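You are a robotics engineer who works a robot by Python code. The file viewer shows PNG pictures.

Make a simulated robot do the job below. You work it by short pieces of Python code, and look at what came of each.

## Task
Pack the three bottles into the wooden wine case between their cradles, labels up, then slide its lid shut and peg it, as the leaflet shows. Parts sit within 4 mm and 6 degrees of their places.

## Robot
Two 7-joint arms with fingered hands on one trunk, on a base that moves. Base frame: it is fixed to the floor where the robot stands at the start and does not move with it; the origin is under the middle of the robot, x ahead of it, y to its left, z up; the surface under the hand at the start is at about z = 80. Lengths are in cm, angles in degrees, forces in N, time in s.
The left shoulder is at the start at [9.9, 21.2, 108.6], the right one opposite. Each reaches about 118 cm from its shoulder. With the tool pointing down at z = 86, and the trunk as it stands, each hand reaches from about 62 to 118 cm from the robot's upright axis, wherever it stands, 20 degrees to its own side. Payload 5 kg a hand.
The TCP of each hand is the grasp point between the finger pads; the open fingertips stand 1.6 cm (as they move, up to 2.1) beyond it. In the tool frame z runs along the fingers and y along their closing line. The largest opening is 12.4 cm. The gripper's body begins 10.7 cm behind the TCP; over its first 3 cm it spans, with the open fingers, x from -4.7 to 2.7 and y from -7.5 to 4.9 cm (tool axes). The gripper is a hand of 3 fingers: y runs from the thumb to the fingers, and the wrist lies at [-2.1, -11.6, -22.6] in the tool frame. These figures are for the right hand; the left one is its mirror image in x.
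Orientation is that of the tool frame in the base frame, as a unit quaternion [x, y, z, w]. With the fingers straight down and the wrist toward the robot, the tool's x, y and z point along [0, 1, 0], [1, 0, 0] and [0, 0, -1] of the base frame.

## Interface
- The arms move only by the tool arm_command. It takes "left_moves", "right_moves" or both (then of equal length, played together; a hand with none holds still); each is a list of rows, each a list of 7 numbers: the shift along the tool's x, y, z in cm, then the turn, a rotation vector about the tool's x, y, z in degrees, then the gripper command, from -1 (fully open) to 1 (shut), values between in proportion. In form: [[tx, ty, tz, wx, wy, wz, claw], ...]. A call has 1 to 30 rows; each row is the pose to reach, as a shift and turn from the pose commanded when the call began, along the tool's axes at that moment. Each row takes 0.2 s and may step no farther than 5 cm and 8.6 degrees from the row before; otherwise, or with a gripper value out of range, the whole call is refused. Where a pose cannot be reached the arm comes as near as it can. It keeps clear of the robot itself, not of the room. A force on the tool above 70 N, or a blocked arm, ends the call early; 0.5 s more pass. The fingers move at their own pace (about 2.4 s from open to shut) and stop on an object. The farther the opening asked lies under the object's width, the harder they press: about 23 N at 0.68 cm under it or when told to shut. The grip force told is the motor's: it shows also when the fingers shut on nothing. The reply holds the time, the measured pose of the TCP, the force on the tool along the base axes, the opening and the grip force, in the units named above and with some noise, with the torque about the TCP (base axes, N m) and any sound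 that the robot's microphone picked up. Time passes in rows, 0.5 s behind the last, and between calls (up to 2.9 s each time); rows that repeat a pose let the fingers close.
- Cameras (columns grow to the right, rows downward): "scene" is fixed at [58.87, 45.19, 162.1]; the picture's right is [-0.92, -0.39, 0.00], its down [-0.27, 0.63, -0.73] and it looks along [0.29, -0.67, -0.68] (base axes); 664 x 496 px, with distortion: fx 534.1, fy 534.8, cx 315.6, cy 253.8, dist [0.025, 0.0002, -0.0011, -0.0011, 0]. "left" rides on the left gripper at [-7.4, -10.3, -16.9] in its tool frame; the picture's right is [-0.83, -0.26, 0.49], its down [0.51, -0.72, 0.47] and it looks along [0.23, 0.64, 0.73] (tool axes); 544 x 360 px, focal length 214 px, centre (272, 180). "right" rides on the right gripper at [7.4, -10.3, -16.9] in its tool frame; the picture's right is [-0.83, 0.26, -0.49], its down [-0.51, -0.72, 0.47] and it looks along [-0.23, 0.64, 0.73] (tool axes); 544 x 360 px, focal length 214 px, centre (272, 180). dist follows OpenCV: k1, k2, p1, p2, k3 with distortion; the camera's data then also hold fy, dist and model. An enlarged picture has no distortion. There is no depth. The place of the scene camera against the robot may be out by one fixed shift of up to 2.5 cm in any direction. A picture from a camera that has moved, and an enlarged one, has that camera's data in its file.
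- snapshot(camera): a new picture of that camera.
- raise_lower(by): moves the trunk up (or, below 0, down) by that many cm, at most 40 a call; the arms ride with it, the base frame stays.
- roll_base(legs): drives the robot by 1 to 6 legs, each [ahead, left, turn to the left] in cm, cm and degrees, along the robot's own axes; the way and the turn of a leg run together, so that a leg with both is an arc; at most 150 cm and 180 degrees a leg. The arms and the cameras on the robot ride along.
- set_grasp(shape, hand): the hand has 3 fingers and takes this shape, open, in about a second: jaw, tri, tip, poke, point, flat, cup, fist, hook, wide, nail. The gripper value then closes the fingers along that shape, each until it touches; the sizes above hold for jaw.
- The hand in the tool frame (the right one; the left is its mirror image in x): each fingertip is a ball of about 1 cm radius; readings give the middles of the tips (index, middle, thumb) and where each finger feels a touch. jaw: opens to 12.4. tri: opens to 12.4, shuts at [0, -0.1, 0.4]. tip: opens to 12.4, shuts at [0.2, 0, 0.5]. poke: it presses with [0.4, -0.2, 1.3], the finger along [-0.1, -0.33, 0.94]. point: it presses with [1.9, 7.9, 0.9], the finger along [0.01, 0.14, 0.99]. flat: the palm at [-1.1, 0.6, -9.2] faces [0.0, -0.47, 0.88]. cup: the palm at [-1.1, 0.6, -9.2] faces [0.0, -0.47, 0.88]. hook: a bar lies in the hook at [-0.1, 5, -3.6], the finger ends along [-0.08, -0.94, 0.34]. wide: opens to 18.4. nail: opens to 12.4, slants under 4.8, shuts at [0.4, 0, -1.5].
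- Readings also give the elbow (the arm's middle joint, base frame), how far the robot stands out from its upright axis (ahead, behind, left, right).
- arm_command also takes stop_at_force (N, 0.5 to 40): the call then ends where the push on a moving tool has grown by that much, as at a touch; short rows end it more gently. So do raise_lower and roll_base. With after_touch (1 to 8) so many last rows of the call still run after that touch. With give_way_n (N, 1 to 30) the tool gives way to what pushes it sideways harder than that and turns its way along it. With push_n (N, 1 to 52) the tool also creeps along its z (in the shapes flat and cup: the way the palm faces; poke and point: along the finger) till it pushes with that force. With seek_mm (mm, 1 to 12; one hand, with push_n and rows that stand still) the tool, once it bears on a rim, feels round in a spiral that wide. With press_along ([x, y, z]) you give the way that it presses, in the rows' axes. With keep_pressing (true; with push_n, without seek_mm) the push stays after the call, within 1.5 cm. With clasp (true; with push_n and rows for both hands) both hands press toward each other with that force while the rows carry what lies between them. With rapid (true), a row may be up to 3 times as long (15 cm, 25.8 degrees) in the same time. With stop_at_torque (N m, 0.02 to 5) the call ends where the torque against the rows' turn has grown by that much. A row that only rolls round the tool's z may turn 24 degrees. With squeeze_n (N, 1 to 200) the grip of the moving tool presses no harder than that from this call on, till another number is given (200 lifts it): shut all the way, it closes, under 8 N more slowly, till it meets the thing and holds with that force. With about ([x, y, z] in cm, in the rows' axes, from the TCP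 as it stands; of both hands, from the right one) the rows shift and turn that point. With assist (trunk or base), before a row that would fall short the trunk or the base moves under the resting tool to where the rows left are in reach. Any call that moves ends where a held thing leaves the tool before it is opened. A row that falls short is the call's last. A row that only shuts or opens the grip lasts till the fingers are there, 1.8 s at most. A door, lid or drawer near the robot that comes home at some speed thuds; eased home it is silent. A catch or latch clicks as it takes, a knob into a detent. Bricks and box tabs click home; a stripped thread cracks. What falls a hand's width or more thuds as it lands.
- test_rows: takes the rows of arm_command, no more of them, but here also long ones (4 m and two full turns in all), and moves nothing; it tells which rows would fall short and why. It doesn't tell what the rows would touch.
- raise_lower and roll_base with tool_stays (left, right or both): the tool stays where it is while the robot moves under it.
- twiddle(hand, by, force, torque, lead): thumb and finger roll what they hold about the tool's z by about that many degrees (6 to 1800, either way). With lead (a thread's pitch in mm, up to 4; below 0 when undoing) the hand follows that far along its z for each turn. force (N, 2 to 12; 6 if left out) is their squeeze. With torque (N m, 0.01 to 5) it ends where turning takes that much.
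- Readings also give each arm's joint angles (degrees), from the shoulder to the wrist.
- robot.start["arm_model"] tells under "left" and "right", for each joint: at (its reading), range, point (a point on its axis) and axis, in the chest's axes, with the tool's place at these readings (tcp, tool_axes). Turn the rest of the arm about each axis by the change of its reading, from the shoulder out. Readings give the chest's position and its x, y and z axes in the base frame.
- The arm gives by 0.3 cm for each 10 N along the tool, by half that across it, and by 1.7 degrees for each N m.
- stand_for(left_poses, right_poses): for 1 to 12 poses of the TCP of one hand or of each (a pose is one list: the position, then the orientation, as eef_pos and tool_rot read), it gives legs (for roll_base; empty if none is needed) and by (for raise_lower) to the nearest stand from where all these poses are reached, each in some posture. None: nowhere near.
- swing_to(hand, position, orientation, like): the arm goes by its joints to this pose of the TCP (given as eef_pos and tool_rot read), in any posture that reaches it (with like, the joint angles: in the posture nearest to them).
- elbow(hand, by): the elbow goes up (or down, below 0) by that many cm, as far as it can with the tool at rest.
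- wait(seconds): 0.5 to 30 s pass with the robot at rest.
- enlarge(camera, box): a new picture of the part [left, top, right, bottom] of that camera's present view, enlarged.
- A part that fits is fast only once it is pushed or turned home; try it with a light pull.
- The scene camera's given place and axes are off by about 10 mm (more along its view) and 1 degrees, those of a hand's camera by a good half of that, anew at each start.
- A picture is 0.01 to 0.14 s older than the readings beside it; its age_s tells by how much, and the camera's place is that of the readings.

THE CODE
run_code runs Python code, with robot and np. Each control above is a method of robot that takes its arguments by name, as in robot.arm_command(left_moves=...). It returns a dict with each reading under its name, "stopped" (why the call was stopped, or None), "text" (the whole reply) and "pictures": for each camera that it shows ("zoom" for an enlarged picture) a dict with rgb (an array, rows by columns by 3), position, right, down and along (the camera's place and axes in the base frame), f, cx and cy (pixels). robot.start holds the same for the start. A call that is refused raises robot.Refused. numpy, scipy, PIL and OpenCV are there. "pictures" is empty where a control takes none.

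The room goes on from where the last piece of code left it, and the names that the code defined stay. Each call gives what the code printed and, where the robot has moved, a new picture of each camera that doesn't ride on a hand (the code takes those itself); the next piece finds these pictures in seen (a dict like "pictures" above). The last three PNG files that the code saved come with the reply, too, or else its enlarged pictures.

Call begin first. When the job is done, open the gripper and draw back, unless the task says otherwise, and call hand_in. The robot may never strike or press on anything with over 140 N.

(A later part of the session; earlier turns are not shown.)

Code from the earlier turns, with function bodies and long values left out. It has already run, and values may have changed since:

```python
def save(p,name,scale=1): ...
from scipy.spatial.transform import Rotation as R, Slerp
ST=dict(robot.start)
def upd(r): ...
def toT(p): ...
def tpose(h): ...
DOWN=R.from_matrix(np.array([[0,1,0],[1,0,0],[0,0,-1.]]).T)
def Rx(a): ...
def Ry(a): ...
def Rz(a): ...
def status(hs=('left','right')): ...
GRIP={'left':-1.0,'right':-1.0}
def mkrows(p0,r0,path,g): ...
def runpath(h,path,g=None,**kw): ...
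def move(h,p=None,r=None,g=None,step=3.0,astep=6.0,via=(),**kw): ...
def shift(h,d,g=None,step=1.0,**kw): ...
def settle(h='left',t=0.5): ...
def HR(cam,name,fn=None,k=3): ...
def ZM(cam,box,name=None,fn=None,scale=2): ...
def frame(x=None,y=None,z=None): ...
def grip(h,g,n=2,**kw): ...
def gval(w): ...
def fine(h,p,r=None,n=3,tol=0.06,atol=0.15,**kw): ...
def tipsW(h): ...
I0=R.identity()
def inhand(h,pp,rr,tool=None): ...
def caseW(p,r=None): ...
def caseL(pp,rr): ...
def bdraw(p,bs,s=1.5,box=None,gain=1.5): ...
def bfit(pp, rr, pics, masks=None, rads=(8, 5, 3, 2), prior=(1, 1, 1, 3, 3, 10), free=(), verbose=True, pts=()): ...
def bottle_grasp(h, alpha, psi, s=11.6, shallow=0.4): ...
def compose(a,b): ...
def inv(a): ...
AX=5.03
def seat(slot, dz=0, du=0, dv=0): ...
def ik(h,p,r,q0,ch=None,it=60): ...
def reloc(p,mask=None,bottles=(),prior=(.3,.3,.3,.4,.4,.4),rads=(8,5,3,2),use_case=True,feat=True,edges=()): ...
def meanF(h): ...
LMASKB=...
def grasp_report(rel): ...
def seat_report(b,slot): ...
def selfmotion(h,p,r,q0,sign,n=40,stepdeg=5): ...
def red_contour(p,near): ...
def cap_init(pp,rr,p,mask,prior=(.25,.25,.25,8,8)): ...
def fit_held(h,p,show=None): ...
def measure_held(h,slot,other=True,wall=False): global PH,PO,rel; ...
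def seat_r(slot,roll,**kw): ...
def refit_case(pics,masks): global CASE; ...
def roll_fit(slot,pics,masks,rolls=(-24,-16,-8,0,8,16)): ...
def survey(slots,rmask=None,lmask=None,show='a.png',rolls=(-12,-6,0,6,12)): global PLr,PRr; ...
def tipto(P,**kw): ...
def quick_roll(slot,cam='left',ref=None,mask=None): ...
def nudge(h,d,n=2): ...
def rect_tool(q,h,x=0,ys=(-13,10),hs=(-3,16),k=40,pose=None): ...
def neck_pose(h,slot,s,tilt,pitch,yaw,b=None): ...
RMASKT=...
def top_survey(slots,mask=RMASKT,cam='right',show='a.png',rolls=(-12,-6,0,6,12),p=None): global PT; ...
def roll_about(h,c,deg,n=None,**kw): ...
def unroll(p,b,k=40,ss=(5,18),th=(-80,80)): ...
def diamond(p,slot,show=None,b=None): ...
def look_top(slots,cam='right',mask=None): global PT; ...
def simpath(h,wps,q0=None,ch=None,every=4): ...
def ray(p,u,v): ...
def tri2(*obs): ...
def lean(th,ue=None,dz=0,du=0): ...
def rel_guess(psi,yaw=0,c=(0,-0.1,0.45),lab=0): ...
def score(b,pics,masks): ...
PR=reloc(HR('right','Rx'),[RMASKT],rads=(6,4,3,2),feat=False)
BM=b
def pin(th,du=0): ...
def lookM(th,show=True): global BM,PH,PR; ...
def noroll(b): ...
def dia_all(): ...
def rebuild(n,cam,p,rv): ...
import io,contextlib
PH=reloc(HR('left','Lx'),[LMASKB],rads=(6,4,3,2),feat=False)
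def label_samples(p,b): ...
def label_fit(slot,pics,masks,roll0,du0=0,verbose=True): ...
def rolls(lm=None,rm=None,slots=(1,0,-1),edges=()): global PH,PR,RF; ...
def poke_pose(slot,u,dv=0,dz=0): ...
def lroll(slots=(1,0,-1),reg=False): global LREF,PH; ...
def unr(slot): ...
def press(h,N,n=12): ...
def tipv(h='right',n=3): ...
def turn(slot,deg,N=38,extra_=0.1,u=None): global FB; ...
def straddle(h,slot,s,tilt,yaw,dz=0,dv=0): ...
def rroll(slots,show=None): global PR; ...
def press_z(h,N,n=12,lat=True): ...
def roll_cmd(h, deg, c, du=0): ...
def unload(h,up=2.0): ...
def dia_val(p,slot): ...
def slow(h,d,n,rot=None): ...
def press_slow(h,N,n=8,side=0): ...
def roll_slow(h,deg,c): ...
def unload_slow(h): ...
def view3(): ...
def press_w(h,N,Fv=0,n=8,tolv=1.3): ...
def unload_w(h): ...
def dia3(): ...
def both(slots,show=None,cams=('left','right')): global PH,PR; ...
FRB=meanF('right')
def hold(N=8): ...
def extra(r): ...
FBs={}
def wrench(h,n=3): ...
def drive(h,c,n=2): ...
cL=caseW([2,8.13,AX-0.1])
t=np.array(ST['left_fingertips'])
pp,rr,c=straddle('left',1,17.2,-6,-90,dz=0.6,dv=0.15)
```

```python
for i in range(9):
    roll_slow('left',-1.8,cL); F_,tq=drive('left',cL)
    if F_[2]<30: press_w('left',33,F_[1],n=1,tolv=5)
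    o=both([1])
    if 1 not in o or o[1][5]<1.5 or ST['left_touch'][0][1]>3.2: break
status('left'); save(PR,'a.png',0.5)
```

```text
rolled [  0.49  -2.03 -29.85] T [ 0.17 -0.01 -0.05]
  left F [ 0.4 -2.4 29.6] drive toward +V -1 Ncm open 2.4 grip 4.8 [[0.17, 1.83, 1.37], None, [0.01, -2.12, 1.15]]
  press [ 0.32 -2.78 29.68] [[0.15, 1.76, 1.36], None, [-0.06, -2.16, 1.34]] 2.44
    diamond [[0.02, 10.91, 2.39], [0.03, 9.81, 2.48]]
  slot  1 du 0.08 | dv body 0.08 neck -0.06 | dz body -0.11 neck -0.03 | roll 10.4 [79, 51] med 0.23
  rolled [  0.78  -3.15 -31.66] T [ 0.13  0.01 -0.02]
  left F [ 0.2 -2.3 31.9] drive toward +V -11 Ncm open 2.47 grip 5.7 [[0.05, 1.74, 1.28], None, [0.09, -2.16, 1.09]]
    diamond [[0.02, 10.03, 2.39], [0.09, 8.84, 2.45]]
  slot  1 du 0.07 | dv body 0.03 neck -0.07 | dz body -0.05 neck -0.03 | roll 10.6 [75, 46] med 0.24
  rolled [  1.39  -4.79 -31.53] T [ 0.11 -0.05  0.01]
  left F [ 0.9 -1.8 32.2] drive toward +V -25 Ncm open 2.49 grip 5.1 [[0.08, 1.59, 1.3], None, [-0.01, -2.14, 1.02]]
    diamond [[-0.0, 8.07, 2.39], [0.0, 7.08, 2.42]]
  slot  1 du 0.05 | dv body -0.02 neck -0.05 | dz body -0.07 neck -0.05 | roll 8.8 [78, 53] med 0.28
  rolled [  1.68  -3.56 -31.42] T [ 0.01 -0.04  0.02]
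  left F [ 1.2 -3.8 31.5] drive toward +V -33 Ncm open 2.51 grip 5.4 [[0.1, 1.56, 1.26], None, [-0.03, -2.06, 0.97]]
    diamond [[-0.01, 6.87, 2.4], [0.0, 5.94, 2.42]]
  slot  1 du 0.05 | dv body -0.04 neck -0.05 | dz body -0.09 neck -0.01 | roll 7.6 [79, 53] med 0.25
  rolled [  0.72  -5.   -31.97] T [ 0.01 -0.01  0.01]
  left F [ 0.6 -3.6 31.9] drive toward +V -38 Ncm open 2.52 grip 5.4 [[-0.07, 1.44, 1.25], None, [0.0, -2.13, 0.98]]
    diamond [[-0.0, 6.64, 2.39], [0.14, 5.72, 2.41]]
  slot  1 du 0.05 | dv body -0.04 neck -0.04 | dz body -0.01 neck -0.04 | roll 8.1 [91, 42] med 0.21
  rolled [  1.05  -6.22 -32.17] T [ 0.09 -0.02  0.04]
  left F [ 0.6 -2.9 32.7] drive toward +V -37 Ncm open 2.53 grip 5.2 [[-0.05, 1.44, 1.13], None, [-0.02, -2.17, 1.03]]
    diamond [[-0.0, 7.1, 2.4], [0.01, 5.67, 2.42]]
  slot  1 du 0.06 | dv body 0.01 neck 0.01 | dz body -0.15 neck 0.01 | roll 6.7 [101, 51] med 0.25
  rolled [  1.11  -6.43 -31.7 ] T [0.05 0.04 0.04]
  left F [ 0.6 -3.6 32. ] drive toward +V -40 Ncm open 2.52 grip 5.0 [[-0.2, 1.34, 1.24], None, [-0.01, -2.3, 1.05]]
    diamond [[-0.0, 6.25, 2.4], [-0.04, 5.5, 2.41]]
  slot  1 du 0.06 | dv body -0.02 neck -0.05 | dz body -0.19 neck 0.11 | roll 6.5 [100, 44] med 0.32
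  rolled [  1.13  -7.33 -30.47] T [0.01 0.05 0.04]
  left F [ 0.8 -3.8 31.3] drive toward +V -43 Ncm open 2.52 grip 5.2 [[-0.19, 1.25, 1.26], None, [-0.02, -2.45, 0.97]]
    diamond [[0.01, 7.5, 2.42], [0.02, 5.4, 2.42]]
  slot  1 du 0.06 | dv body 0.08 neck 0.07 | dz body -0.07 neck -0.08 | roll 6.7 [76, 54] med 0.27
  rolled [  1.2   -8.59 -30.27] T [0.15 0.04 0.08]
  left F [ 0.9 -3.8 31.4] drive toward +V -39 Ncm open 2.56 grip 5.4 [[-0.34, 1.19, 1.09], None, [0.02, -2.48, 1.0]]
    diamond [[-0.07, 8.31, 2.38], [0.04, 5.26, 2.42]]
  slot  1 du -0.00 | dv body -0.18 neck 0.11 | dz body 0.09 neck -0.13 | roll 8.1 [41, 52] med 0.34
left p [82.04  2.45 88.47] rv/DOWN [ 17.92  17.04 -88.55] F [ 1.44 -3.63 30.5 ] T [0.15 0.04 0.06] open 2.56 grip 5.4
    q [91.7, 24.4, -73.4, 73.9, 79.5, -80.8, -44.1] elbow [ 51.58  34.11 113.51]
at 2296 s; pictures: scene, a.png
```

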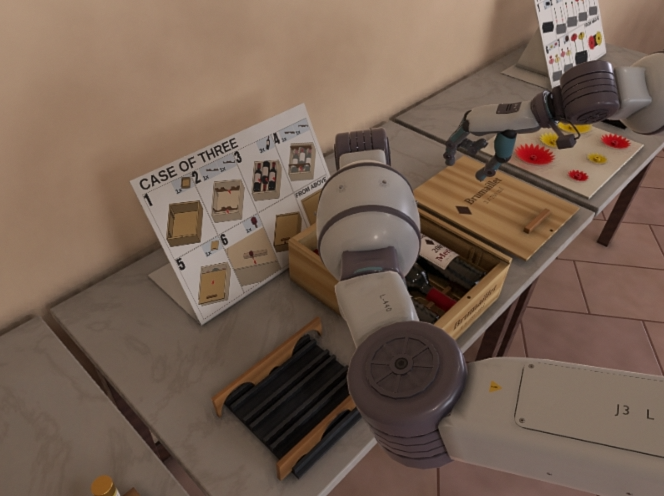

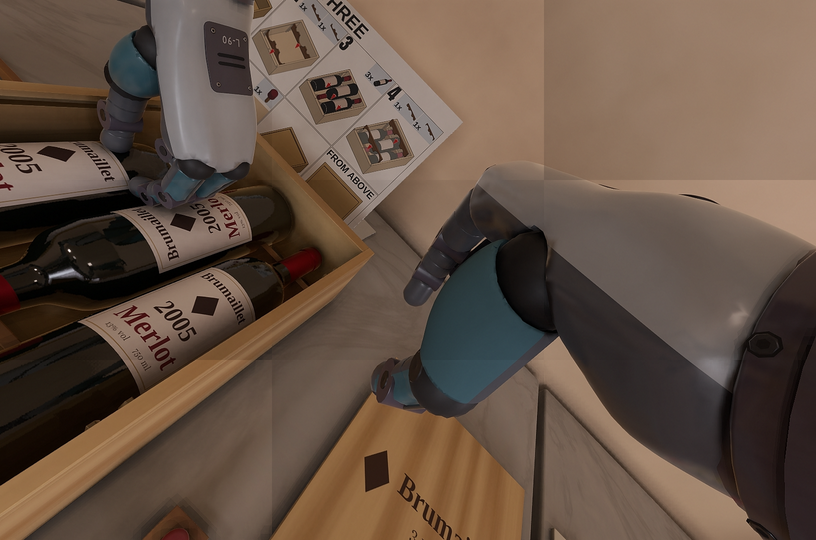

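```python
roll_slow('left',5,cL); roll_slow('left',3,cL); press_w('left',12,0,n=5); grip('left',gval(2.4),3); unload_w('left')
grip('left',gval(3.3),3); t=np.array(ST['left_fingertips']); print('half angle',np.degrees(np.arcsin((t[0,1]-t[2,1])/2/4.62)))
pp,rr,c=straddle('left',1,17.2,-9,-90,dz=0.6,dv=0.15)
move('left',pp,rr,via=[(pp+[0,0,1.5],rr)],step=0.8,astep=3,stop_at_force=3); fine('left',pp,rr); FBs['left']=wrench('left'); FB=FBs['left'][0]
with contextlib.redirect_stdout(io.StringIO()): shift('left',rr.apply([0,0,1.1]),step=0.06,stop_at_force=1.2)
press_w('left',10,-3.0,tolv=0.8); drive('left',cL); press_w('left',30,-7,tolv=1.0); drive('left',cL)
grip('left',gval(2.8),4); drive('left',cL); o=both([1])
for i in range(7):
    roll_slow('left',-1.5,cL); F_,tq=drive('left',cL)
    if F_[2]<28: press_w('left',31,F_[1],n=1,tolv=5)
    o=both([1])
    if 1 not in o or o[1][5]<1.8 or ST['left_touch'][0][1]>3.4: break
status('left'); save(PR,'a.png',0.5)
```

```text
rolled [  0.39  -5.92 -29.2 ] T [ 0.3  -0.01  0.07]
  rolled [ -0.34  -6.   -31.11] T [0.38 0.01 0.03]
  press [ 0.77 -0.65 13.34] [[-0.22, 1.51, 1.05], None, [0.14, -2.11, 0.99]] 2.41
left opening 2.34 grip 0.0 tips [[-0.23, 2.15, 0.46], [1.34, -0.5, -5.74], [0.02, -2.38, 0.37]] 
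left opening 3.08 grip 0.1 tips [[-0.13, 2.59, 0.48], [1.34, -0.5, -5.74], [-0.01, -2.65, 0.36]] 
half angle 34.548216388755556
  press [ 0.48 -3.29  9.31] [[-0.2, 2.22, 0.99], None, [0.04, -2.07, 1.04]] 3.52
  left F [ 0.4 -3.   8.9] drive toward +V 2 Ncm open 3.52 grip 4.9 [[-0.21, 2.12, 0.96], None, [-0.05, -2.12, 0.95]]
  press [-0.89 -6.92 29.63] [[-0.01, 2.23, 0.92], None, [0.16, -2.52, 1.14]] 3.88
  left F [-0.8 -6.6 29.6] drive toward +V 7 Ncm open 3.88 grip 5.4 [[-0.14, 2.13, 0.91], None, [0.17, -2.48, 1.19]]
left opening 3.88 grip 5.0 tips [[-0.15, 2.65, 0.46], [1.34, -0.49, -6.21], [-0.02, -2.51, 0.27]] 
  left F [-0.6 -6.6 29.6] drive toward +V 11 Ncm open 3.88 grip 5.1 [[-0.11, 2.19, 0.9], None, [0.17, -2.41, 1.19]]
    diamond [[0.02, 11.17, 2.39], [-0.04, 10.29, 2.53]]
  slot  1 du 0.05 | dv body 0.15 neck 0.11 | dz body -0.03 neck -0.16 | roll 10.3 [65, 53] med 0.28
  rolled [  0.49   0.33 -29.84] T [-0.02 -0.02  0.05]
  left F [ 0.7 -5.2 29.1] drive toward +V -2 Ncm open 3.98 grip 4.8 [[-0.1, 2.08, 0.81], None, [0.16, -2.45, 1.07]]
    diamond [[0.01, 11.07, 2.4], [-0.02, 10.18, 2.53]]
  slot  1 du 0.03 | dv body 0.10 neck -0.03 | dz body -0.03 neck -0.14 | roll 10.9 [78, 54] med 0.34
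  rolled [  1.52  -0.08 -26.8 ] T [ 0.04 -0.03  0.1 ]
  left F [ 0.8 -5.1 25.8] drive toward +V 3 Ncm open 3.97 grip 5.4 [[-0.11, 2.09, 0.68], None, [0.12, -2.28, 0.92]]
  press [ 0.59 -5.14 26.07] [[-0.11, 2.12, 0.74], None, [0.09, -2.39, 1.03]] 4.02
    diamond [[-0.0, 11.23, 2.39], [-0.06, 10.37, 2.53]]
  slot  1 du 0.04 | dv body 0.09 neck -0.03 | dz body -0.06 neck -0.06 | roll 11.1 [78, 54] med 0.43
  rolled [ -0.6   -0.08 -28.39] T [-0.02  0.    0.04]
  left F [-0.4 -6.2 27.5] drive toward +V 3 Ncm open 4.05 grip 4.7 [[-0.16, 2.1, 0.72], None, [0.08, -2.31, 0.96]]
  press [ 0.04 -6.68 27.65] [[-0.25, 2.1, 0.72], None, [-0.02, -2.38, 0.97]] 4.07
    diamond [[-0.0, 11.07, 2.4], [0.07, 10.31, 2.52]]
  slot  1 du 0.06 | dv body 0.09 neck -0.02 | dz body -0.05 neck -0.05 | roll 11.0 [71, 54] med 0.27
  rolled [  0.35  -2.12 -30.41] T [ 0.08 -0.    0.08]
  left F [ 0.2 -5.8 30. ] drive toward +V 4 Ncm open 4.09 grip 4.9 [[-0.18, 2.12, 0.68], None, [-0.03, -2.4, 0.91]]
    diamond [[0.09, 12.59, 2.43], [-0.03, 10.33, 2.53]]
  slot  1 du 0.08 | dv body -0.03 neck 0.13 | dz body -0.02 neck -0.15 | roll 12.0 [70, 53] med 0.31
  rolled [  0.19  -3.15 -31.11] T [-0.18  0.02  0.06]
  left F [-0.1 -5.  30.7] drive toward +V -34 Ncm open 4.01 grip 4.8 [[-0.2, 1.93, 0.64], None, [0.05, -2.49, 0.88]]
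    diamond [[0.0, 11.0, 2.4], [-0.01, 10.32, 2.53]]
  slot  1 du 0.06 | dv body 0.12 neck -0.02 | dz body -0.18 neck 0.05 | roll 9.6 [100, 51] med 0.25
  rolled [  1.08  -4.79 -30.11] T [-0.48  0.02  0.05]
  left F [ 0.8 -3.8 30.6] drive toward +V -73 Ncm open 3.95 grip 5.2 [[-0.23, 1.94, 0.73], None, [0.1, -2.51, 0.91]]
    diamond [[-0.0, 10.99, 2.41], [0.03, 10.28, 2.53]]
  slot  1 du 0.06 | dv body 0.12 neck -0.02 | dz body -0.13 neck -0.01 | roll 10.0 [100, 56] med 0.37
  rolled [ -0.29  -6.52 -31.49] T [-0.98  0.09  0.02]
  left F [-0.5 -3.2 31.8] drive toward +V -128 Ncm open 3.82 grip 4.6 [[-0.26, 4.28, -0.66], None, [-0.04, -2.61, 0.97]]
    diamond [[-0.0, 10.99, 2.4], [-0.05, 10.4, 2.54]]
  slot  1 du 0.03 | dv body 0.13 neck 0.02 | dz body -0.06 neck -0.12 | roll 10.9 [66, 54] med 0.34
left p [82.21  3.26 88.36] rv/DOWN [ 13.93  13.68 -89.09] F [ 0.1  -3.51 31.2 ] T [-0.98  0.06 -0.01] open 3.82 grip 4.6
    q [88.6, 25.9, -68.4, 74.1, 80.6, -80.2, -47.4] elbow [ 50.19  35.9  111.57]
at 2415 s; pictures: scene, a.png
```

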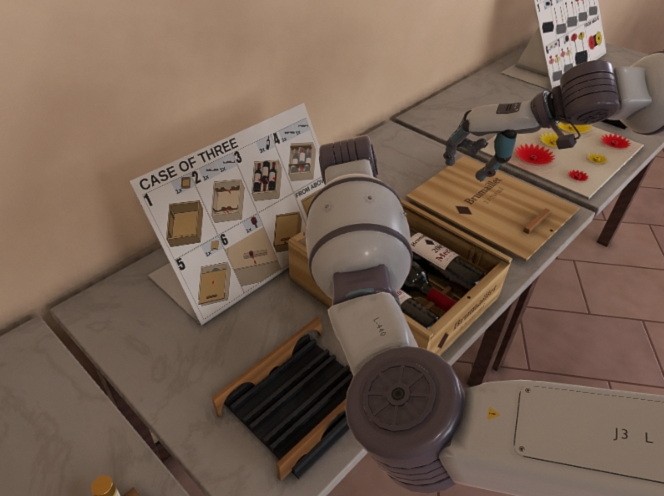

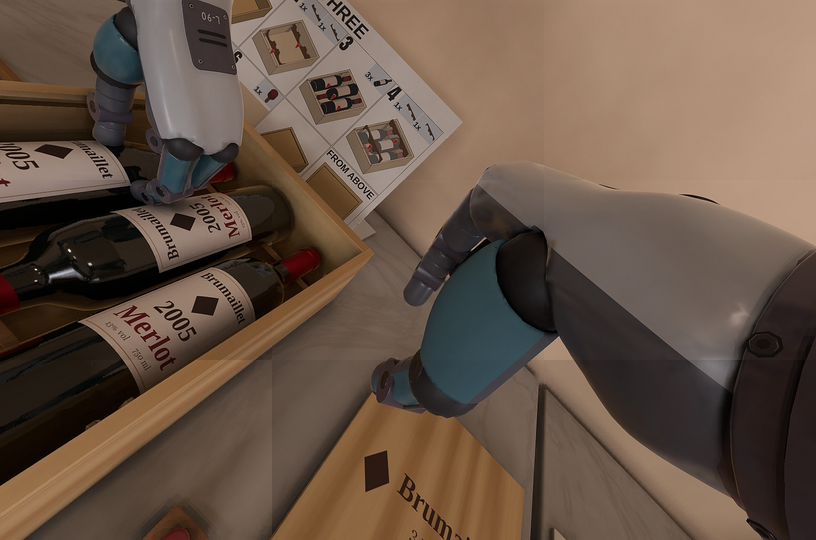

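```python
roll_slow('left',4,cL); press_w('left',12,0,n=5); grip('left',gval(4.0),3); unload_w('left'); shift('left',[0,0,4],step=1)
grip('left',gval(3.2),3); grip('right',gval(3.2),3)
def straddle2(h,slot,s,tilt,pitch,dz=0,dv=0):
    sp,sr=seat(slot); c=sp+sr.apply([0,0,s])+[0,dv,0]; r=Rx(-tilt)*Ry(pitch)*Rz(90 if h=='right' else -90)*DOWN
    t=np.array(ST[h+'_fingertips']); mid=(t[0]+t[2])/2; y0=(t[0][1]-t[2][1])/2
    return c+Rx(-tilt).apply([0,0,np.sqrt(4.62**2-y0**2)+dz])-r.apply(mid),r
def balls(h,p,r,q0):
    m=1 if h=='right' else -1; q,e,pts=ik(h,p,r,q0); out=[]
    def cap(a,b,ra,rb,n=6):
        for t in np.linspace(0,1,n): out.append(np.r_[a+(b-a)*t,ra+(rb-ra)*t])
    T=lambda v:p+r.apply(np.array(v,float)*[m,1,1])
    cap(T([-0.3,3,-11]),T([-2,-9,-20]),3.5,3.8); cap(T([0,-3,-11]),T([0,-4.5,-5]),2,1.8); cap(T([-0.6,4.3,-10]),T([-0.6,4.3,-3]),2.3,2.2)
    cap(T([7.4,-10.3,-16.9]),T([1,-10,-20]),2,1); el,wr=pts[3],pts[5]; d=(el-wr)/np.linalg.norm(el-wr)
    cap(wr,wr+d*8,4.8,4.8,3); cap(wr+d*14,wr+d*24,7.3,7.3,3); cap(wr+d*30,el,5.5,6,3)
    return np.array(out),q,e
for pl_,pr_ in ((-25,15),(-25,22),(-18,25),(-30,10)):
    o=[]
    for tl,tr2 in ((8,-8),(19,-8),(19,-19)):
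        A,ql,el=balls('left',*straddle2('left',-1,17,tl,pl_),ST['left_joint angles']); B_,qr,er=balls('right',*straddle2('right',1,17.3,tr2,pr_),[88,22,-72,71,100,-60,-53])
        D=np.linalg.norm(A[:,None,:3]-B_[None,:,:3],axis=-1)-A[:,None,3]-B_[None,:,3]; i,j=np.unravel_index(D.argmin(),D.shape); o.append((round(D.min(),1),int(i),int(j),round(el+er,2)))
    print(pl_,pr_,o,ql.round(0),qr.round(0))
```

```text
rolled [ -0.25  -3.34 -29.33] T [0.11 0.02 0.06]
  press [-0.08 -1.28 13.16] [[-0.2, 2.02, 0.83], None, [0.04, -2.45, 0.88]] 3.93
left opening 3.92 grip 0.1 tips [[-0.16, 2.7, 0.45], [1.34, -0.49, -6.21], [0.0, -3.14, 0.3]] 
  >> stopped in row 4 (left hand): the held thing left the tool; the commanded pose is now the measured one
STOPPED: stopped in row 4 (left hand): the held thing left the tool; the commanded pose is now the measured one
left opening 3.08 grip 0.1 tips [[-0.21, 2.61, 0.47], [1.33, -0.36, -5.71], [-0.09, -2.6, 0.18]] 
right opening 2.99 grip 0.0 tips [[0.1, 2.49, 0.47], [-1.33, -0.4, -5.7], [0.04, -2.73, 0.39]] 
-25 15 [(np.float64(-0.9), 2, 18, np.float64(0.02)), (np.float64(0.7), 1, 18, np.float64(0.01)), (np.float64(-0.7), 0, 18, np.float64(0.01))] [ 70.  29. -56.  90.  80. -42. -57.] [ 86.  17. -66.  54. 118. -73. -66.]
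-25 22 [(np.float64(-0.0), 0, 27, np.float64(0.03)), (np.float64(1.4), 0, 27, np.float64(0.01)), (np.float64(0.8), 0, 18, np.float64(0.01))] [ 70.  29. -56.  90.  80. -42. -57.] [ 88.  13. -66.  44. 121. -81. -67.]
-18 25 [(np.float64(-1.0), 0, 27, np.float64(0.01)), (np.float64(0.4), 0, 27, np.float64(0.0)), (np.float64(0.4), 0, 18, np.float64(0.0))] [ 72.  27. -55.  86.  86. -48. -59.] [ 89.  10. -66.  39. 122. -84. -68.]
-30 10 [(np.float64(-1.0), 2, 18, np.float64(0.01)), (np.float64(0.6), 1, 18, np.float64(0.03)), (np.float64(-1.0), 0, 18, np.float64(0.02))] [ 69.  30. -57.  93.  74. -37. -55.] [ 85.  20. -65.  60. 115. -68. -65.]
at 2450 s; pictures: scene
```

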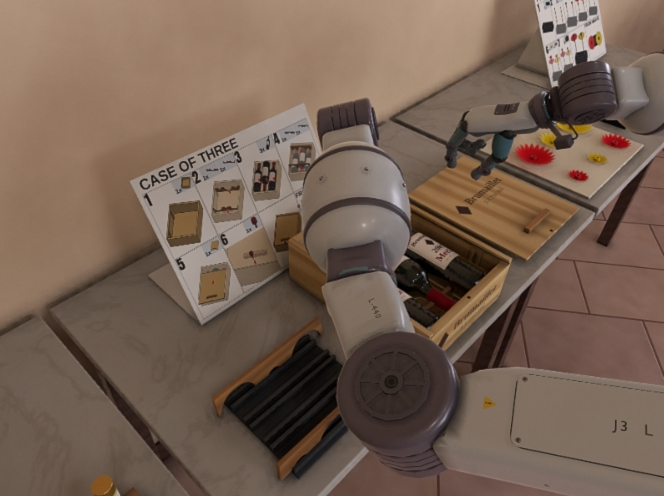

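```python
move('left',[86,-3.6,100],Ry(8)*Rz(-90)*DOWN,via=[([84,2,100],Rz(-90)*DOWN)],step=2)
upd(robot.set_grasp(shape='jaw',hand='left')); GRIP['left']=-1; grip('left',gval(8.2),3,squeeze_n=200); LM=LMASKB
settle(); o=both([1,0,-1])
rn=Ry(-3)*Rx(-2.5)*Rz(90)*DOWN; grip('right',gval(3.15),3)
t=np.array(ST['right_fingertips']); mid=(t[0]+t[2])/2
nk=caseW([-12.25,o[0][2]*0.7,AX+0.35]); pn=nk-rn.apply(mid); print(pn)
move('right',pn+[0,0,3.5],rn,via=[([70,-16,103],Rz(70)*DOWN),(pn+[0,0,10],rn)],step=2,stop_at_force=4); fine('right',pn+[0,0,3.5],rn); FR0=meanF('right')
move('right',pn,rn,step=0.25,stop_at_force=2.5); print(meanF('right')-FR0,ST['right_touch']); tp=tipsW('right'); print(caseL((tp[0]+tp[2])/2,I0)[0]-[0,0,AX])
ZM('right',[200,160,330,280],fn='a.png')
```

```text
left opening 8.14 grip 0.0 tips [[-0.88, 5.04, 0.49], [1.57, 5.01, 0.53], [0.03, -5.24, 0.3]] 
    diamond [[-0.0, 11.01, 2.41], [0.0, 10.53, 2.53]]
  slot  1 du 0.05 | dv body 0.15 neck 0.06 | dz body -0.15 neck 0.04 | roll 9.1 [88, 48] med 0.16
    diamond [[0.26, -8.03, 2.35], [0.23, -8.94, 2.42]]
  slot  0 du 0.21 | dv body 0.02 neck 0.07 | dz body -0.09 neck 0.05 | roll -9.0 [74, 82] med 0.37
    diamond [[0.08, -6.96, 2.28], [0.05, -8.26, 2.43]]
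  slot -1 du 0.09 | dv body 0.18 neck 0.33 | dz body 0.01 neck -0.11 | roll -11.9 [76, 86] med 0.52
right opening 2.99 grip 0.2 tips [[0.1, 2.49, 0.47], [-1.33, -0.4, -5.7], [0.04, -2.73, 0.39]] 
[67.61 -3.39 85.71]
[0.2  0.31 0.13] None
[-12.1    0.03   0.41]
at 2477 s; pictures: scene, a.png
```

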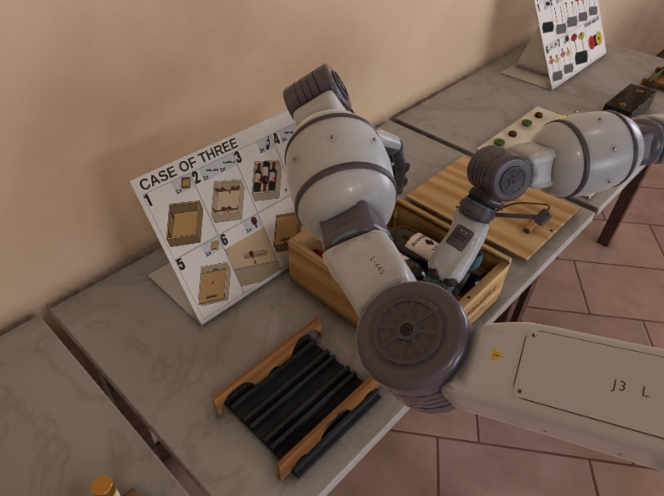

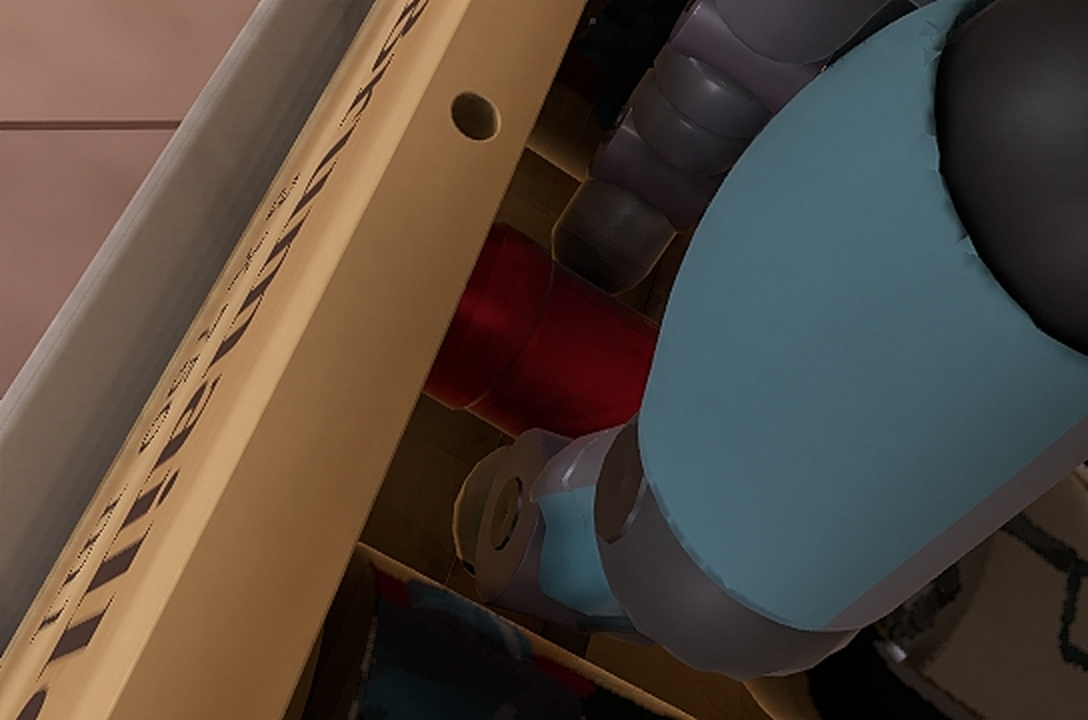

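```python
for i in range(4):
    F_=nudge('right',[0,0,-0.13])-FR0; tp=tipsW('right'); dz=caseL((tp[0]+tp[2])/2,I0)[0][2]-AX; print(F_,round(dz,2),ST['right_touch'])
    if dz<0.05 or np.linalg.norm(F_)>2: break
grip('right',1,6,squeeze_n=4); print(meanF('right')-FR0,ST['right_touch']); grip('right',1,6,squeeze_n=200); print(meanF('right')-FR0,ST['right_touch'])
tp=tipsW('right'); cpin=(tp[0]+tp[2])/2; offp=tpose('right')[0]-cpin; rn=tpose('right')[1]; sP=14.85+0.22-caseL(cpin,I0)[0][0]; print('sP',sP,offp)
def pin(th,du=0):
    bb=lean(th,du=du); return bb[0]+bb[1].apply([0.05,0,sP])+offp+[0,0.05,0]
runpath('right',[(pin(t,du),rn) for t,du in ((.5,.2),(1,.2),(1.5,.15),(2,.15),(3,.1),(4,.05),(4,.05))],stop_at_force=9); print(meanF('right')-FR0,ST['right_touch']); lookM(4,show=False)
runpath('right',[(pin(t,du),rn) for t,du in [(t,0) for t in range(5,18)]+[(17,0)]],stop_at_force=7); print(meanF('right')-FR0,ST['right_touch']); lookM(17)
```

```text
[-0.05  0.08  0.03] 0.41 None
[ 0.22  0.34 -0.2 ] 0.08 None
[ 0.1   0.95 -0.23] 0.16 None
[-0.05 -0.06  0.33] 0.04 None
right opening 2.18 grip 3.9 tips [[0.25, 2.26, 0.51], [-1.28, -0.41, -6.65], [0.0, -2.33, 0.41]] 
[ 1.22 -0.9   1.09] [[0.22, 1.4, 0.55], None, [-0.01, -1.42, 0.47]]
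right opening 2.15 grip 23.0 tips [[0.17, 2.16, 0.53], [-1.18, -0.22, -7.17], [-0.03, -2.18, 0.4]] 
[ 1.36 -1.99  0.14] [[0.24, 1.52, 0.47], None, [0.02, -1.45, 0.28]]
sP 27.206568630915637 [0.05 0.03 0.47]
[ 4.07  0.34 -4.86] [[0.16, 1.56, 0.52], None, [0.02, -1.32, 0.36]]
left reloc n 0 [408] med 0.18 true tool - reading [ 0.09  0.06 -0.06] [ 0.13 -0.07  0.12]
right reloc n 0 [205] med 0.15 true tool - reading [ 0.13 -0.32  0.19] [ 0.01 -0.04  0.06]
  slot 0 du 0.19 | body dv -0.02 dz -0.03 | neck dv 0.23 dz 1.37 | roll (label toward +V) -7.4
  score 134 pitch 3.9 base top edge [15.24 -0.54  8.33] lip low [-14.73   0.48   5.2 ] pinch in bottle [-0.09  0.1  27.26]
[ 4.56  0.68 -6.43] [[0.16, 1.48, 0.52], None, [0.02, -1.29, 0.37]]
left reloc n 0 [459] med 0.19 true tool - reading [ 0.09  0.06 -0.05] [ 0.13 -0.07  0.11]
right reloc n 0 [285] med 0.25 true tool - reading [ 0.14 -0.1  -0.04] [-0.03  0.07  0.  ]
  slot 0 du -0.20 | body dv -0.00 dz 0.43 | neck dv 0.03 dz 6.43 | roll (label toward +V) 0.8
  score 177 pitch 16.8 base top edge [15.07  0.04  7.67] lip low [-14.86   0.01  11.3 ] pinch in bottle [ 0.08  0.01 27.31]
at 2492 s; pictures: scene, a.png, b.png
```

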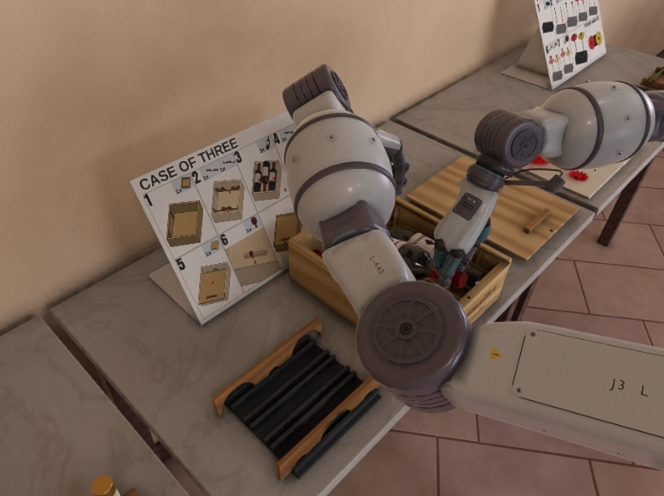

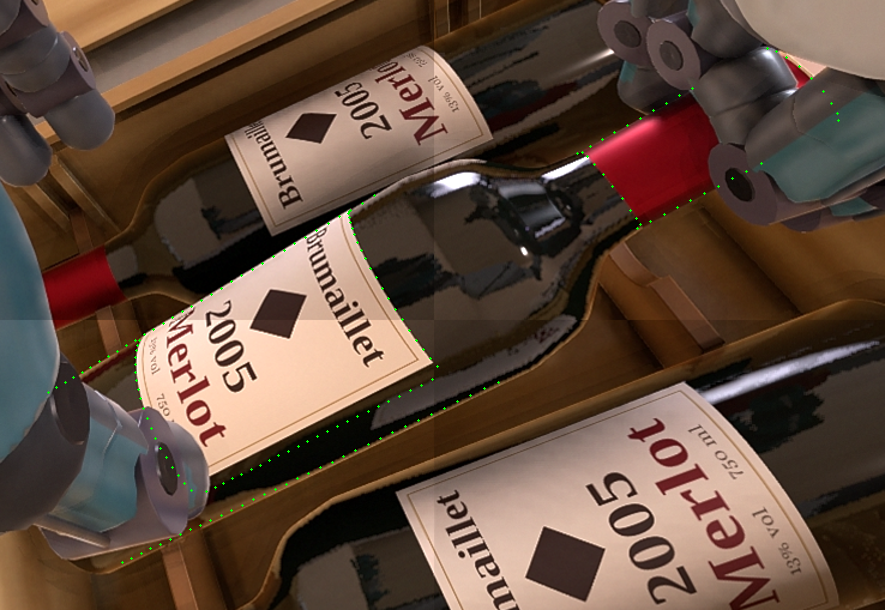

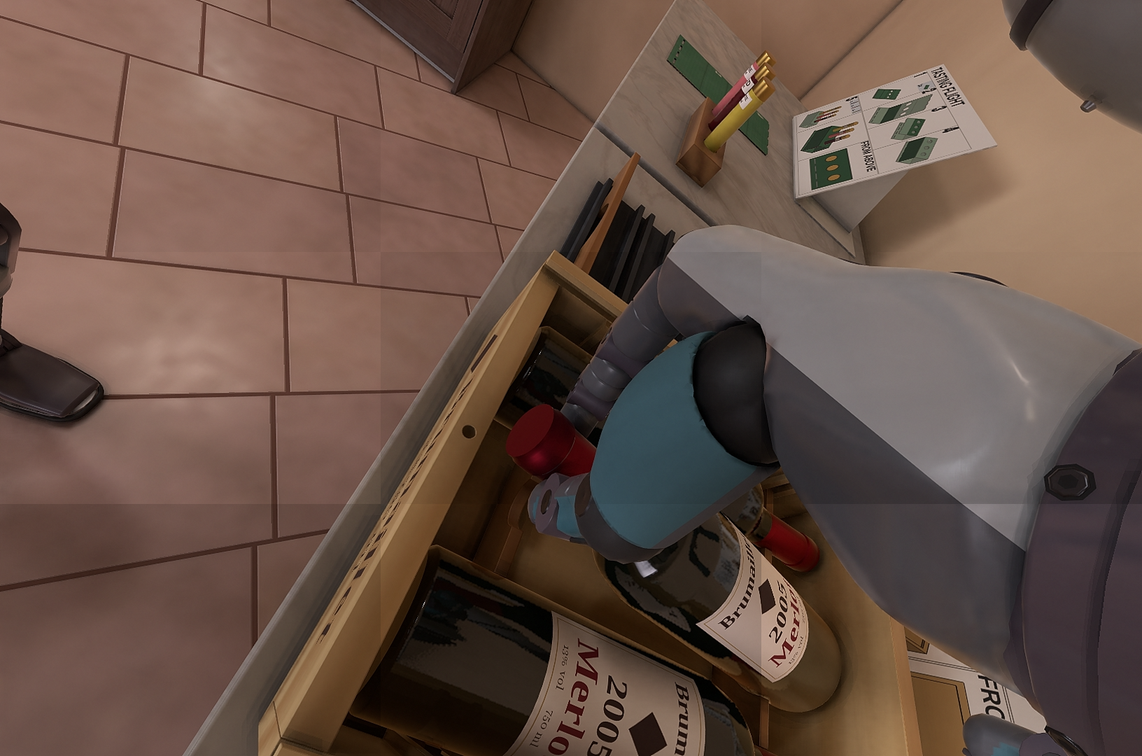

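```python
runpath('right',[(pin(t,du),rn) for t,du in ((18,.1),(19,.15),(20,.2),(21,.27),(22,.35),(23,.42),(24,.5),(25,.55),(25,.55))],stop_at_force=7); print(meanF('right')-FR0,ST['right_touch'])
def lookM(th,show=True):
    global PH,PR,BM
    settle(); pr=(.25,.25,.25,.2,.2,.2)
    with contextlib.redirect_stdout(io.StringIO()): PH=reloc(HR('left','Lx'),[LMASKB],rads=(6,4,3,2),feat=False,prior=pr); PR=reloc(HR('right','Rx'),[RMASKT],rads=(6,4,3,2),feat=False,prior=pr)
    g=lean(th); tp=tipsW('right'); g=(g[0]+((tp[0]+tp[2])/2-g[0]-g[1].apply([0.05,0,sP]))*[1,0,0],g[1]); best=None
    for ro in (-12,-8,-4,0,4,8,12):
        b=bfit(g[0],g[1]*Rz(ro),[PH,PR],masks=[[LMASKB],[RMASKT]],prior=(.3,.3,.3,1.5,1.5,3),rads=(8,5,3,2),verbose=False); s=score(b,[PH,PR],[[LMASKB],[RMASKT]])
        if best is None or s>best[0]: best=(s,b)
    b=BM=best[1]; seat_report(b,0); l,lr_=caseL(*b)
    print('  score %.0f'%best[0],'pitch %.1f'%np.degrees(np.arcsin(lr_.apply([0,0,1])[2])),'base',l,'top edge u %.2f'%(l+lr_.apply([3.67,0,0]))[0],'lip low',l+lr_.apply([-1.53,0,29.7]),'pinch in bottle',b[1].inv().apply((tp[0]+tp[2])/2-b[0]))
    ims=[diamond(p,0,b=noroll(b)) for p in (PH,PR)]; dia3()
    if show: bdraw(PH,[b],1.2).save('a.png')
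lookM(25,show=False)
def roll_axis(h,b,deg):
    p0,r0=tpose(h); ax=b[1].apply([0,0,1]); ax=ax*np.sign(-ax[0]); n=int(np.ceil(abs(deg)/0.6)); tp=tipsW(h); c=(tp[0]+tp[2])/2
    Q=lambda t:R.from_rotvec(ax*np.radians(deg*t)); rows=mkrows(p0,r0,[(c+Q(t).apply(p0-c),Q(t)*r0) for t in list(np.arange(1,n+1)/n)+[1,1]],GRIP[h])
    r=upd(robot.arm_command(**{h+'_moves':rows})); extra(r)
lb=caseL(*BM)[1].apply([1,0,0]); ro=np.degrees(np.arcsin(lb[1])); print('roll',ro)
roll_axis('right',BM,-ro); print(meanF('right')-FR0); lookM(25)
```

```text
[ 4.53  0.47 -7.76] [[0.35, 1.52, 0.53], None, [0.07, -1.47, 0.33]]
  slot 0 du 0.08 | body dv 0.04 dz 0.93 | neck dv 0.01 dz 9.61 | roll (label toward +V) 1.3
  score 163 pitch 24.8 base [13.56  0.05  4.08] top edge u 15.10 lip low [-14.05  -0.03  15.14] pinch in bottle [ 0.13 -0.04 27.45]
  slot 0 diamond: du 0.04 roll -6.4 area 2.33
  slot 0 diamond: du 0.10 roll -6.1 area 2.41
    diamonds {'l1': 10.9, 'l0': 36.6, 'l-1': -7.0, 'r-1': -7.8}
roll 1.1976248555249098
[ 4.62  0.61 -7.83]
  slot 0 du 0.06 | body dv -0.06 dz 1.01 | neck dv -0.01 dz 9.90 | roll (label toward +V) -10.3
  score 149 pitch 25.4 base [13.48 -0.07  4.13] top edge u 15.03 lip low [-14.     0.24  15.5 ] pinch in bottle [-0.16 -0.08 27.3 ]
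  slot 0 diamond: du 0.02 roll -7.8 area 2.31
  slot 0 diamond: du 0.11 roll 32.7 area 2.84
    diamonds {'l1': 10.9, 'l-1': -7.0, 'r-1': -7.8}
at 2497 s; pictures: scene, a.png
```

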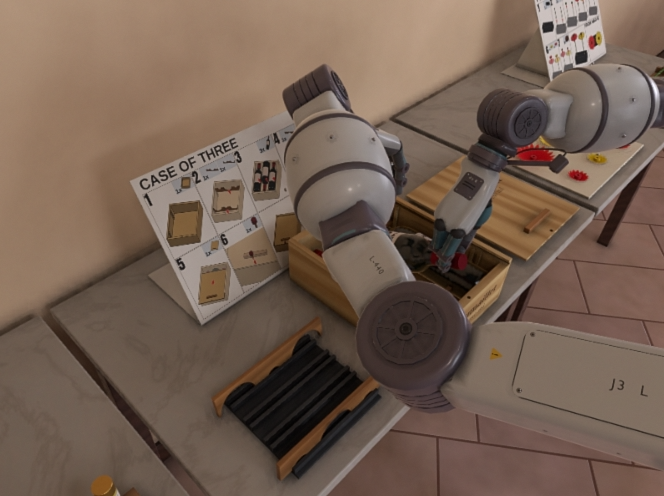

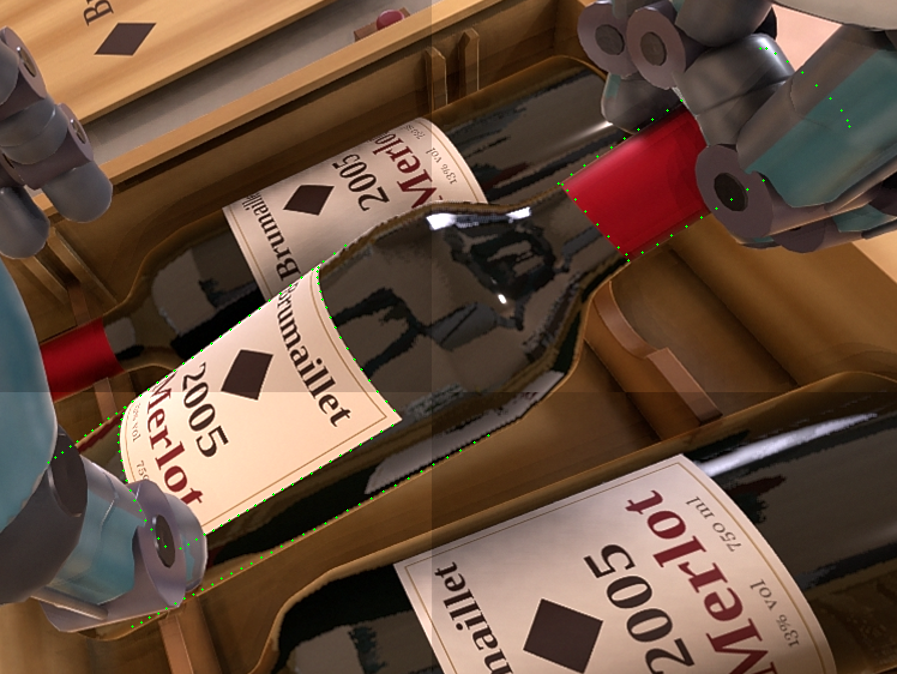

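```python
roll_axis('right',BM,8.8); print(meanF('right')-FR0); lookM(25,show=False)
bz=noroll(BM); bz=(bz[0],frame(z=bz[1].apply([0,0,1]),y=bz[1].apply([0,1,0]))); print(bz[1].apply([1,0,0]))
if bz[1].apply([1,0,0])[2]<0: bz=(bz[0],bz[1]*Rz(180))
gp,gr=compose(bz,bottle_grasp('left',0,15,11.35,-0.1)); print(gp,(gr*DOWN.inv()).as_rotvec(degrees=True),'tips (case)',[caseL(gp+gr.apply(t),I0)[0].round(2) for t in ST['left_fingertips']])
FL0=meanF('left')
move('left',gp+[0.8,0,4],gr,step=1.5,stop_at_force=3); fine('left',gp+[0.8,0,4],gr)
move('left',gp,gr,step=0.6,stop_at_force=2); print(meanF('left')-FL0,ST['left_touch']); status('left')
HR('left','Lx',fn='a.png')
```

```text
[ 4.02  0.8  -6.78]
  slot 0 du -0.03 | body dv 0.15 dz 1.02 | neck dv 0.06 dz 9.65 | roll (label toward +V) 1.8
  score 164 pitch 24.6 base [13.47  0.17  4.18] top edge u 15.00 lip low [-14.17  -0.01  15.17] pinch in bottle [-0.05 -0.16 27.41]
  slot 0 diamond: du 0.04 roll -0.0 area 2.33
  slot 0 diamond: du 0.09 roll 0.3 area 2.39
    diamonds {'l1': 10.9, 'l-1': -6.9, 'r-1': -7.7}
[0.42 0.   0.91]
[82.82 -3.41 89.17] [ -7.58   7.51 -89.29] tips (case) [array([ 2.09, -4.93,  8.94]), array([ 4.5 , -4.89,  8.49]), array([2.97, 5.36, 8.97])]
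[ 0.6  -0.35  0.95] [None, None, [0.75, -5.56, 1.47]]
left p [82.79 -3.62 89.28] rv/DOWN [ -7.64   7.34 -89.46] F [-0.5  -0.09  0.6 ] T [ 0.05 -0.01  0.02] open 8.13 grip 0.1
    q [85.7, 20.3, -60.7, 63.8, 94.2, -79.4, -52.7] elbow [ 50.92  31.36 109.19]
at 2512 s; pictures: scene, a.png
```

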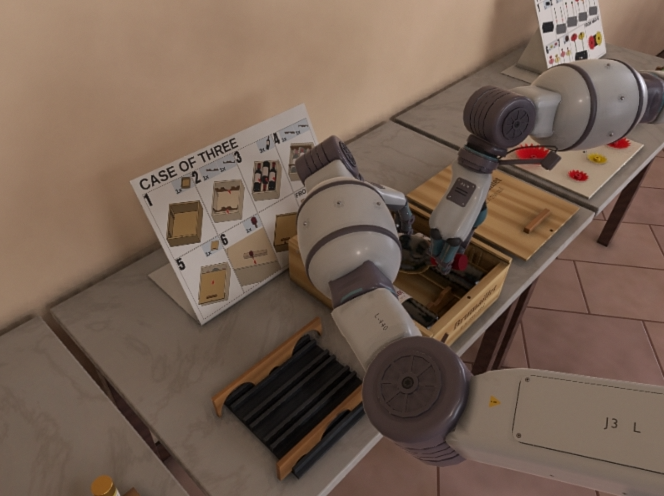

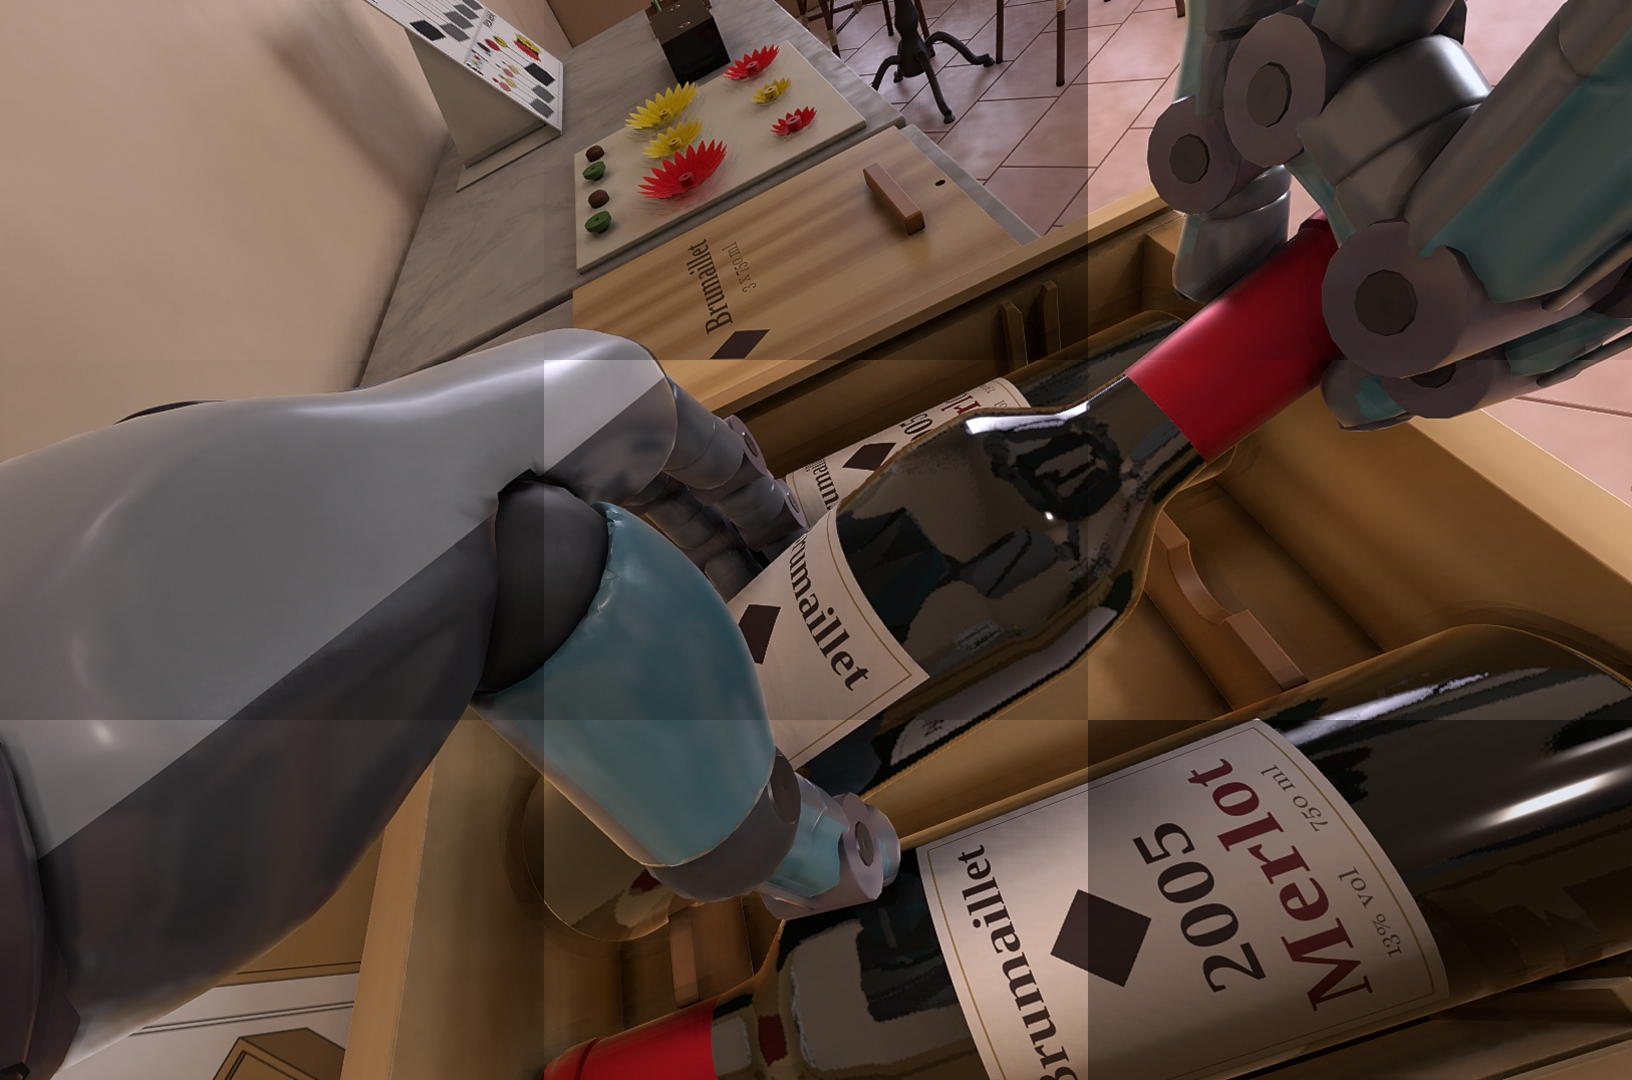

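```python
grip('left',1,7,squeeze_n=4); print(meanF('left')-FL0,ST['left_touch'])
if abs(tpose('left')[0][2]-gp[2])>0.08: nudge('left',[0,0,gp[2]-tpose('left')[0][2]])
grip('left',1,8,squeeze_n=200); print(meanF('left')-FL0,ST['left_touch'],toT(ST['right_mean force']))
rel=inhand('left',*bz); grasp_report(rel)
print(nudge('left',[0,0,0.2],3)-FL0,toT(ST['right_mean force']))
grip('right',1,3,squeeze_n=5); grip('right',gval(4.6),4,squeeze_n=200); print(meanF('left')-FL0,ST['left_touch'])
shift('right',[-1,0,5],step=1.0,stop_at_force=3); move('right',[76,-26,103],Ry(-15)*Rz(25)*DOWN,via=[([66,-12,106],Rz(70)*DOWN)])
shift('left',[-0.2,0,1.0],step=0.25); print(meanF('left')-FL0,ST['left_touch'])
shift('left',[-0.3,0,9],step=1.0,stop_at_force=4); print(meanF('left')-FL0,ST['left_touch'],ST['left_opening'])
def held_fit(show=None,other=False):
    global rel,PH,PO
    settle(); PH=HR('left','Lx'); pics=[PH]; mk=[[LMASKB]]
    if other:
        with contextlib.redirect_stdout(io.StringIO()): PH=reloc(PH,[LMASKB],rads=(6,4,3,2),feat=False,prior=(.1,.1,.1,.15,.15,.15)); PO=reloc(HR('right','Rx'),[RMASKT],rads=(6,4,3,2),feat=False,prior=(.25,.25,.25,.2,.2,.2))
        pics=[PH,PO]; mk=[[LMASKB],[RMASKT]]
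    tool=PH.get('tool_true',PH['tool']); best=None; c0=rel[0]+rel[1].apply([0,0,11.6]); ps0=np.degrees(np.arcsin(-rel[1].apply([0,0,1])[2]))
    for dp in (-6,-3,0,3,6):
        g=compose(tool,rel_guess(ps0+dp,c=(c0[0],-0.08,c0[2])))
        b=bfit(*g,pics,masks=mk,prior=(.2,.15,.3,1.2,1.2,3),rads=(12,8,5,3,2),verbose=False); s=score(b,pics,mk)
        if best is None or s>best[0]: best=(s,b)
    b=best[1]; rel=inhand('left',*b); print('  score %.0f'%best[0],end=''); grasp_report(rel)
    if show: bdraw(PH,[b],1.0).save(show)
    return b
b=held_fit('a.png')
```

```text
left opening 6.73 grip 4.3 tips [[-0.91, 4.06, 0.55], [1.61, 4.19, 0.48], [0.04, -4.65, 0.3]] 
[ 0.47  0.17 -0.27] [[-0.82, 3.43, 0.31], [1.44, 3.43, 0.6], [-0.05, -3.8, 0.42]]
left opening 6.4 grip 23.4 tips [[-0.79, 3.97, 0.5], [1.5, 4.01, 0.51], [0.06, -4.63, 0.41]] 
[ 0.82 -0.2  -0.04] [[-0.88, 3.27, 0.4], [1.52, 3.32, 0.57], [-0.05, -3.81, 0.47]] [ 3.37  0.39 -6.12]
  in hand: s=11.6 point [-0.02 -0.19  0.32] axis*57 [-55.3    0.18 -15.02] label angle -0.1
[ 2.72 -0.67 -2.34] [ 1.58  1.12 -5.27]
right opening 2.02 grip 5.5 tips [[0.2, 2.24, 0.58], [-1.18, -0.22, -7.17], [0.11, -2.18, 0.36]] 
right opening 4.52 grip 0.0 tips [[0.13, 3.42, 0.44], [-1.19, -0.5, -5.67], [0.12, -3.41, 0.48]] 
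[  1.29  -0.32 -11.14] [[-0.83, 3.23, 0.45], [1.48, 3.4, 0.6], [0.06, -3.82, 0.41]]
[  0.4    0.06 -12.39] [[-0.78, 3.41, 0.47], [1.48, 3.41, 0.8], [0.07, -3.83, 0.52]]
[  0.23   0.01 -12.05] [[-0.82, 3.46, 0.41], [1.46, 3.4, 0.66], [0.03, -3.79, 0.54]] 6.27
  score 63  in hand: s=11.6 point [-0.05 -0.24  0.33] axis*57 [-54.62   0.03 -17.31] label angle -0.1
at 2537 s; pictures: scene, a.png
```

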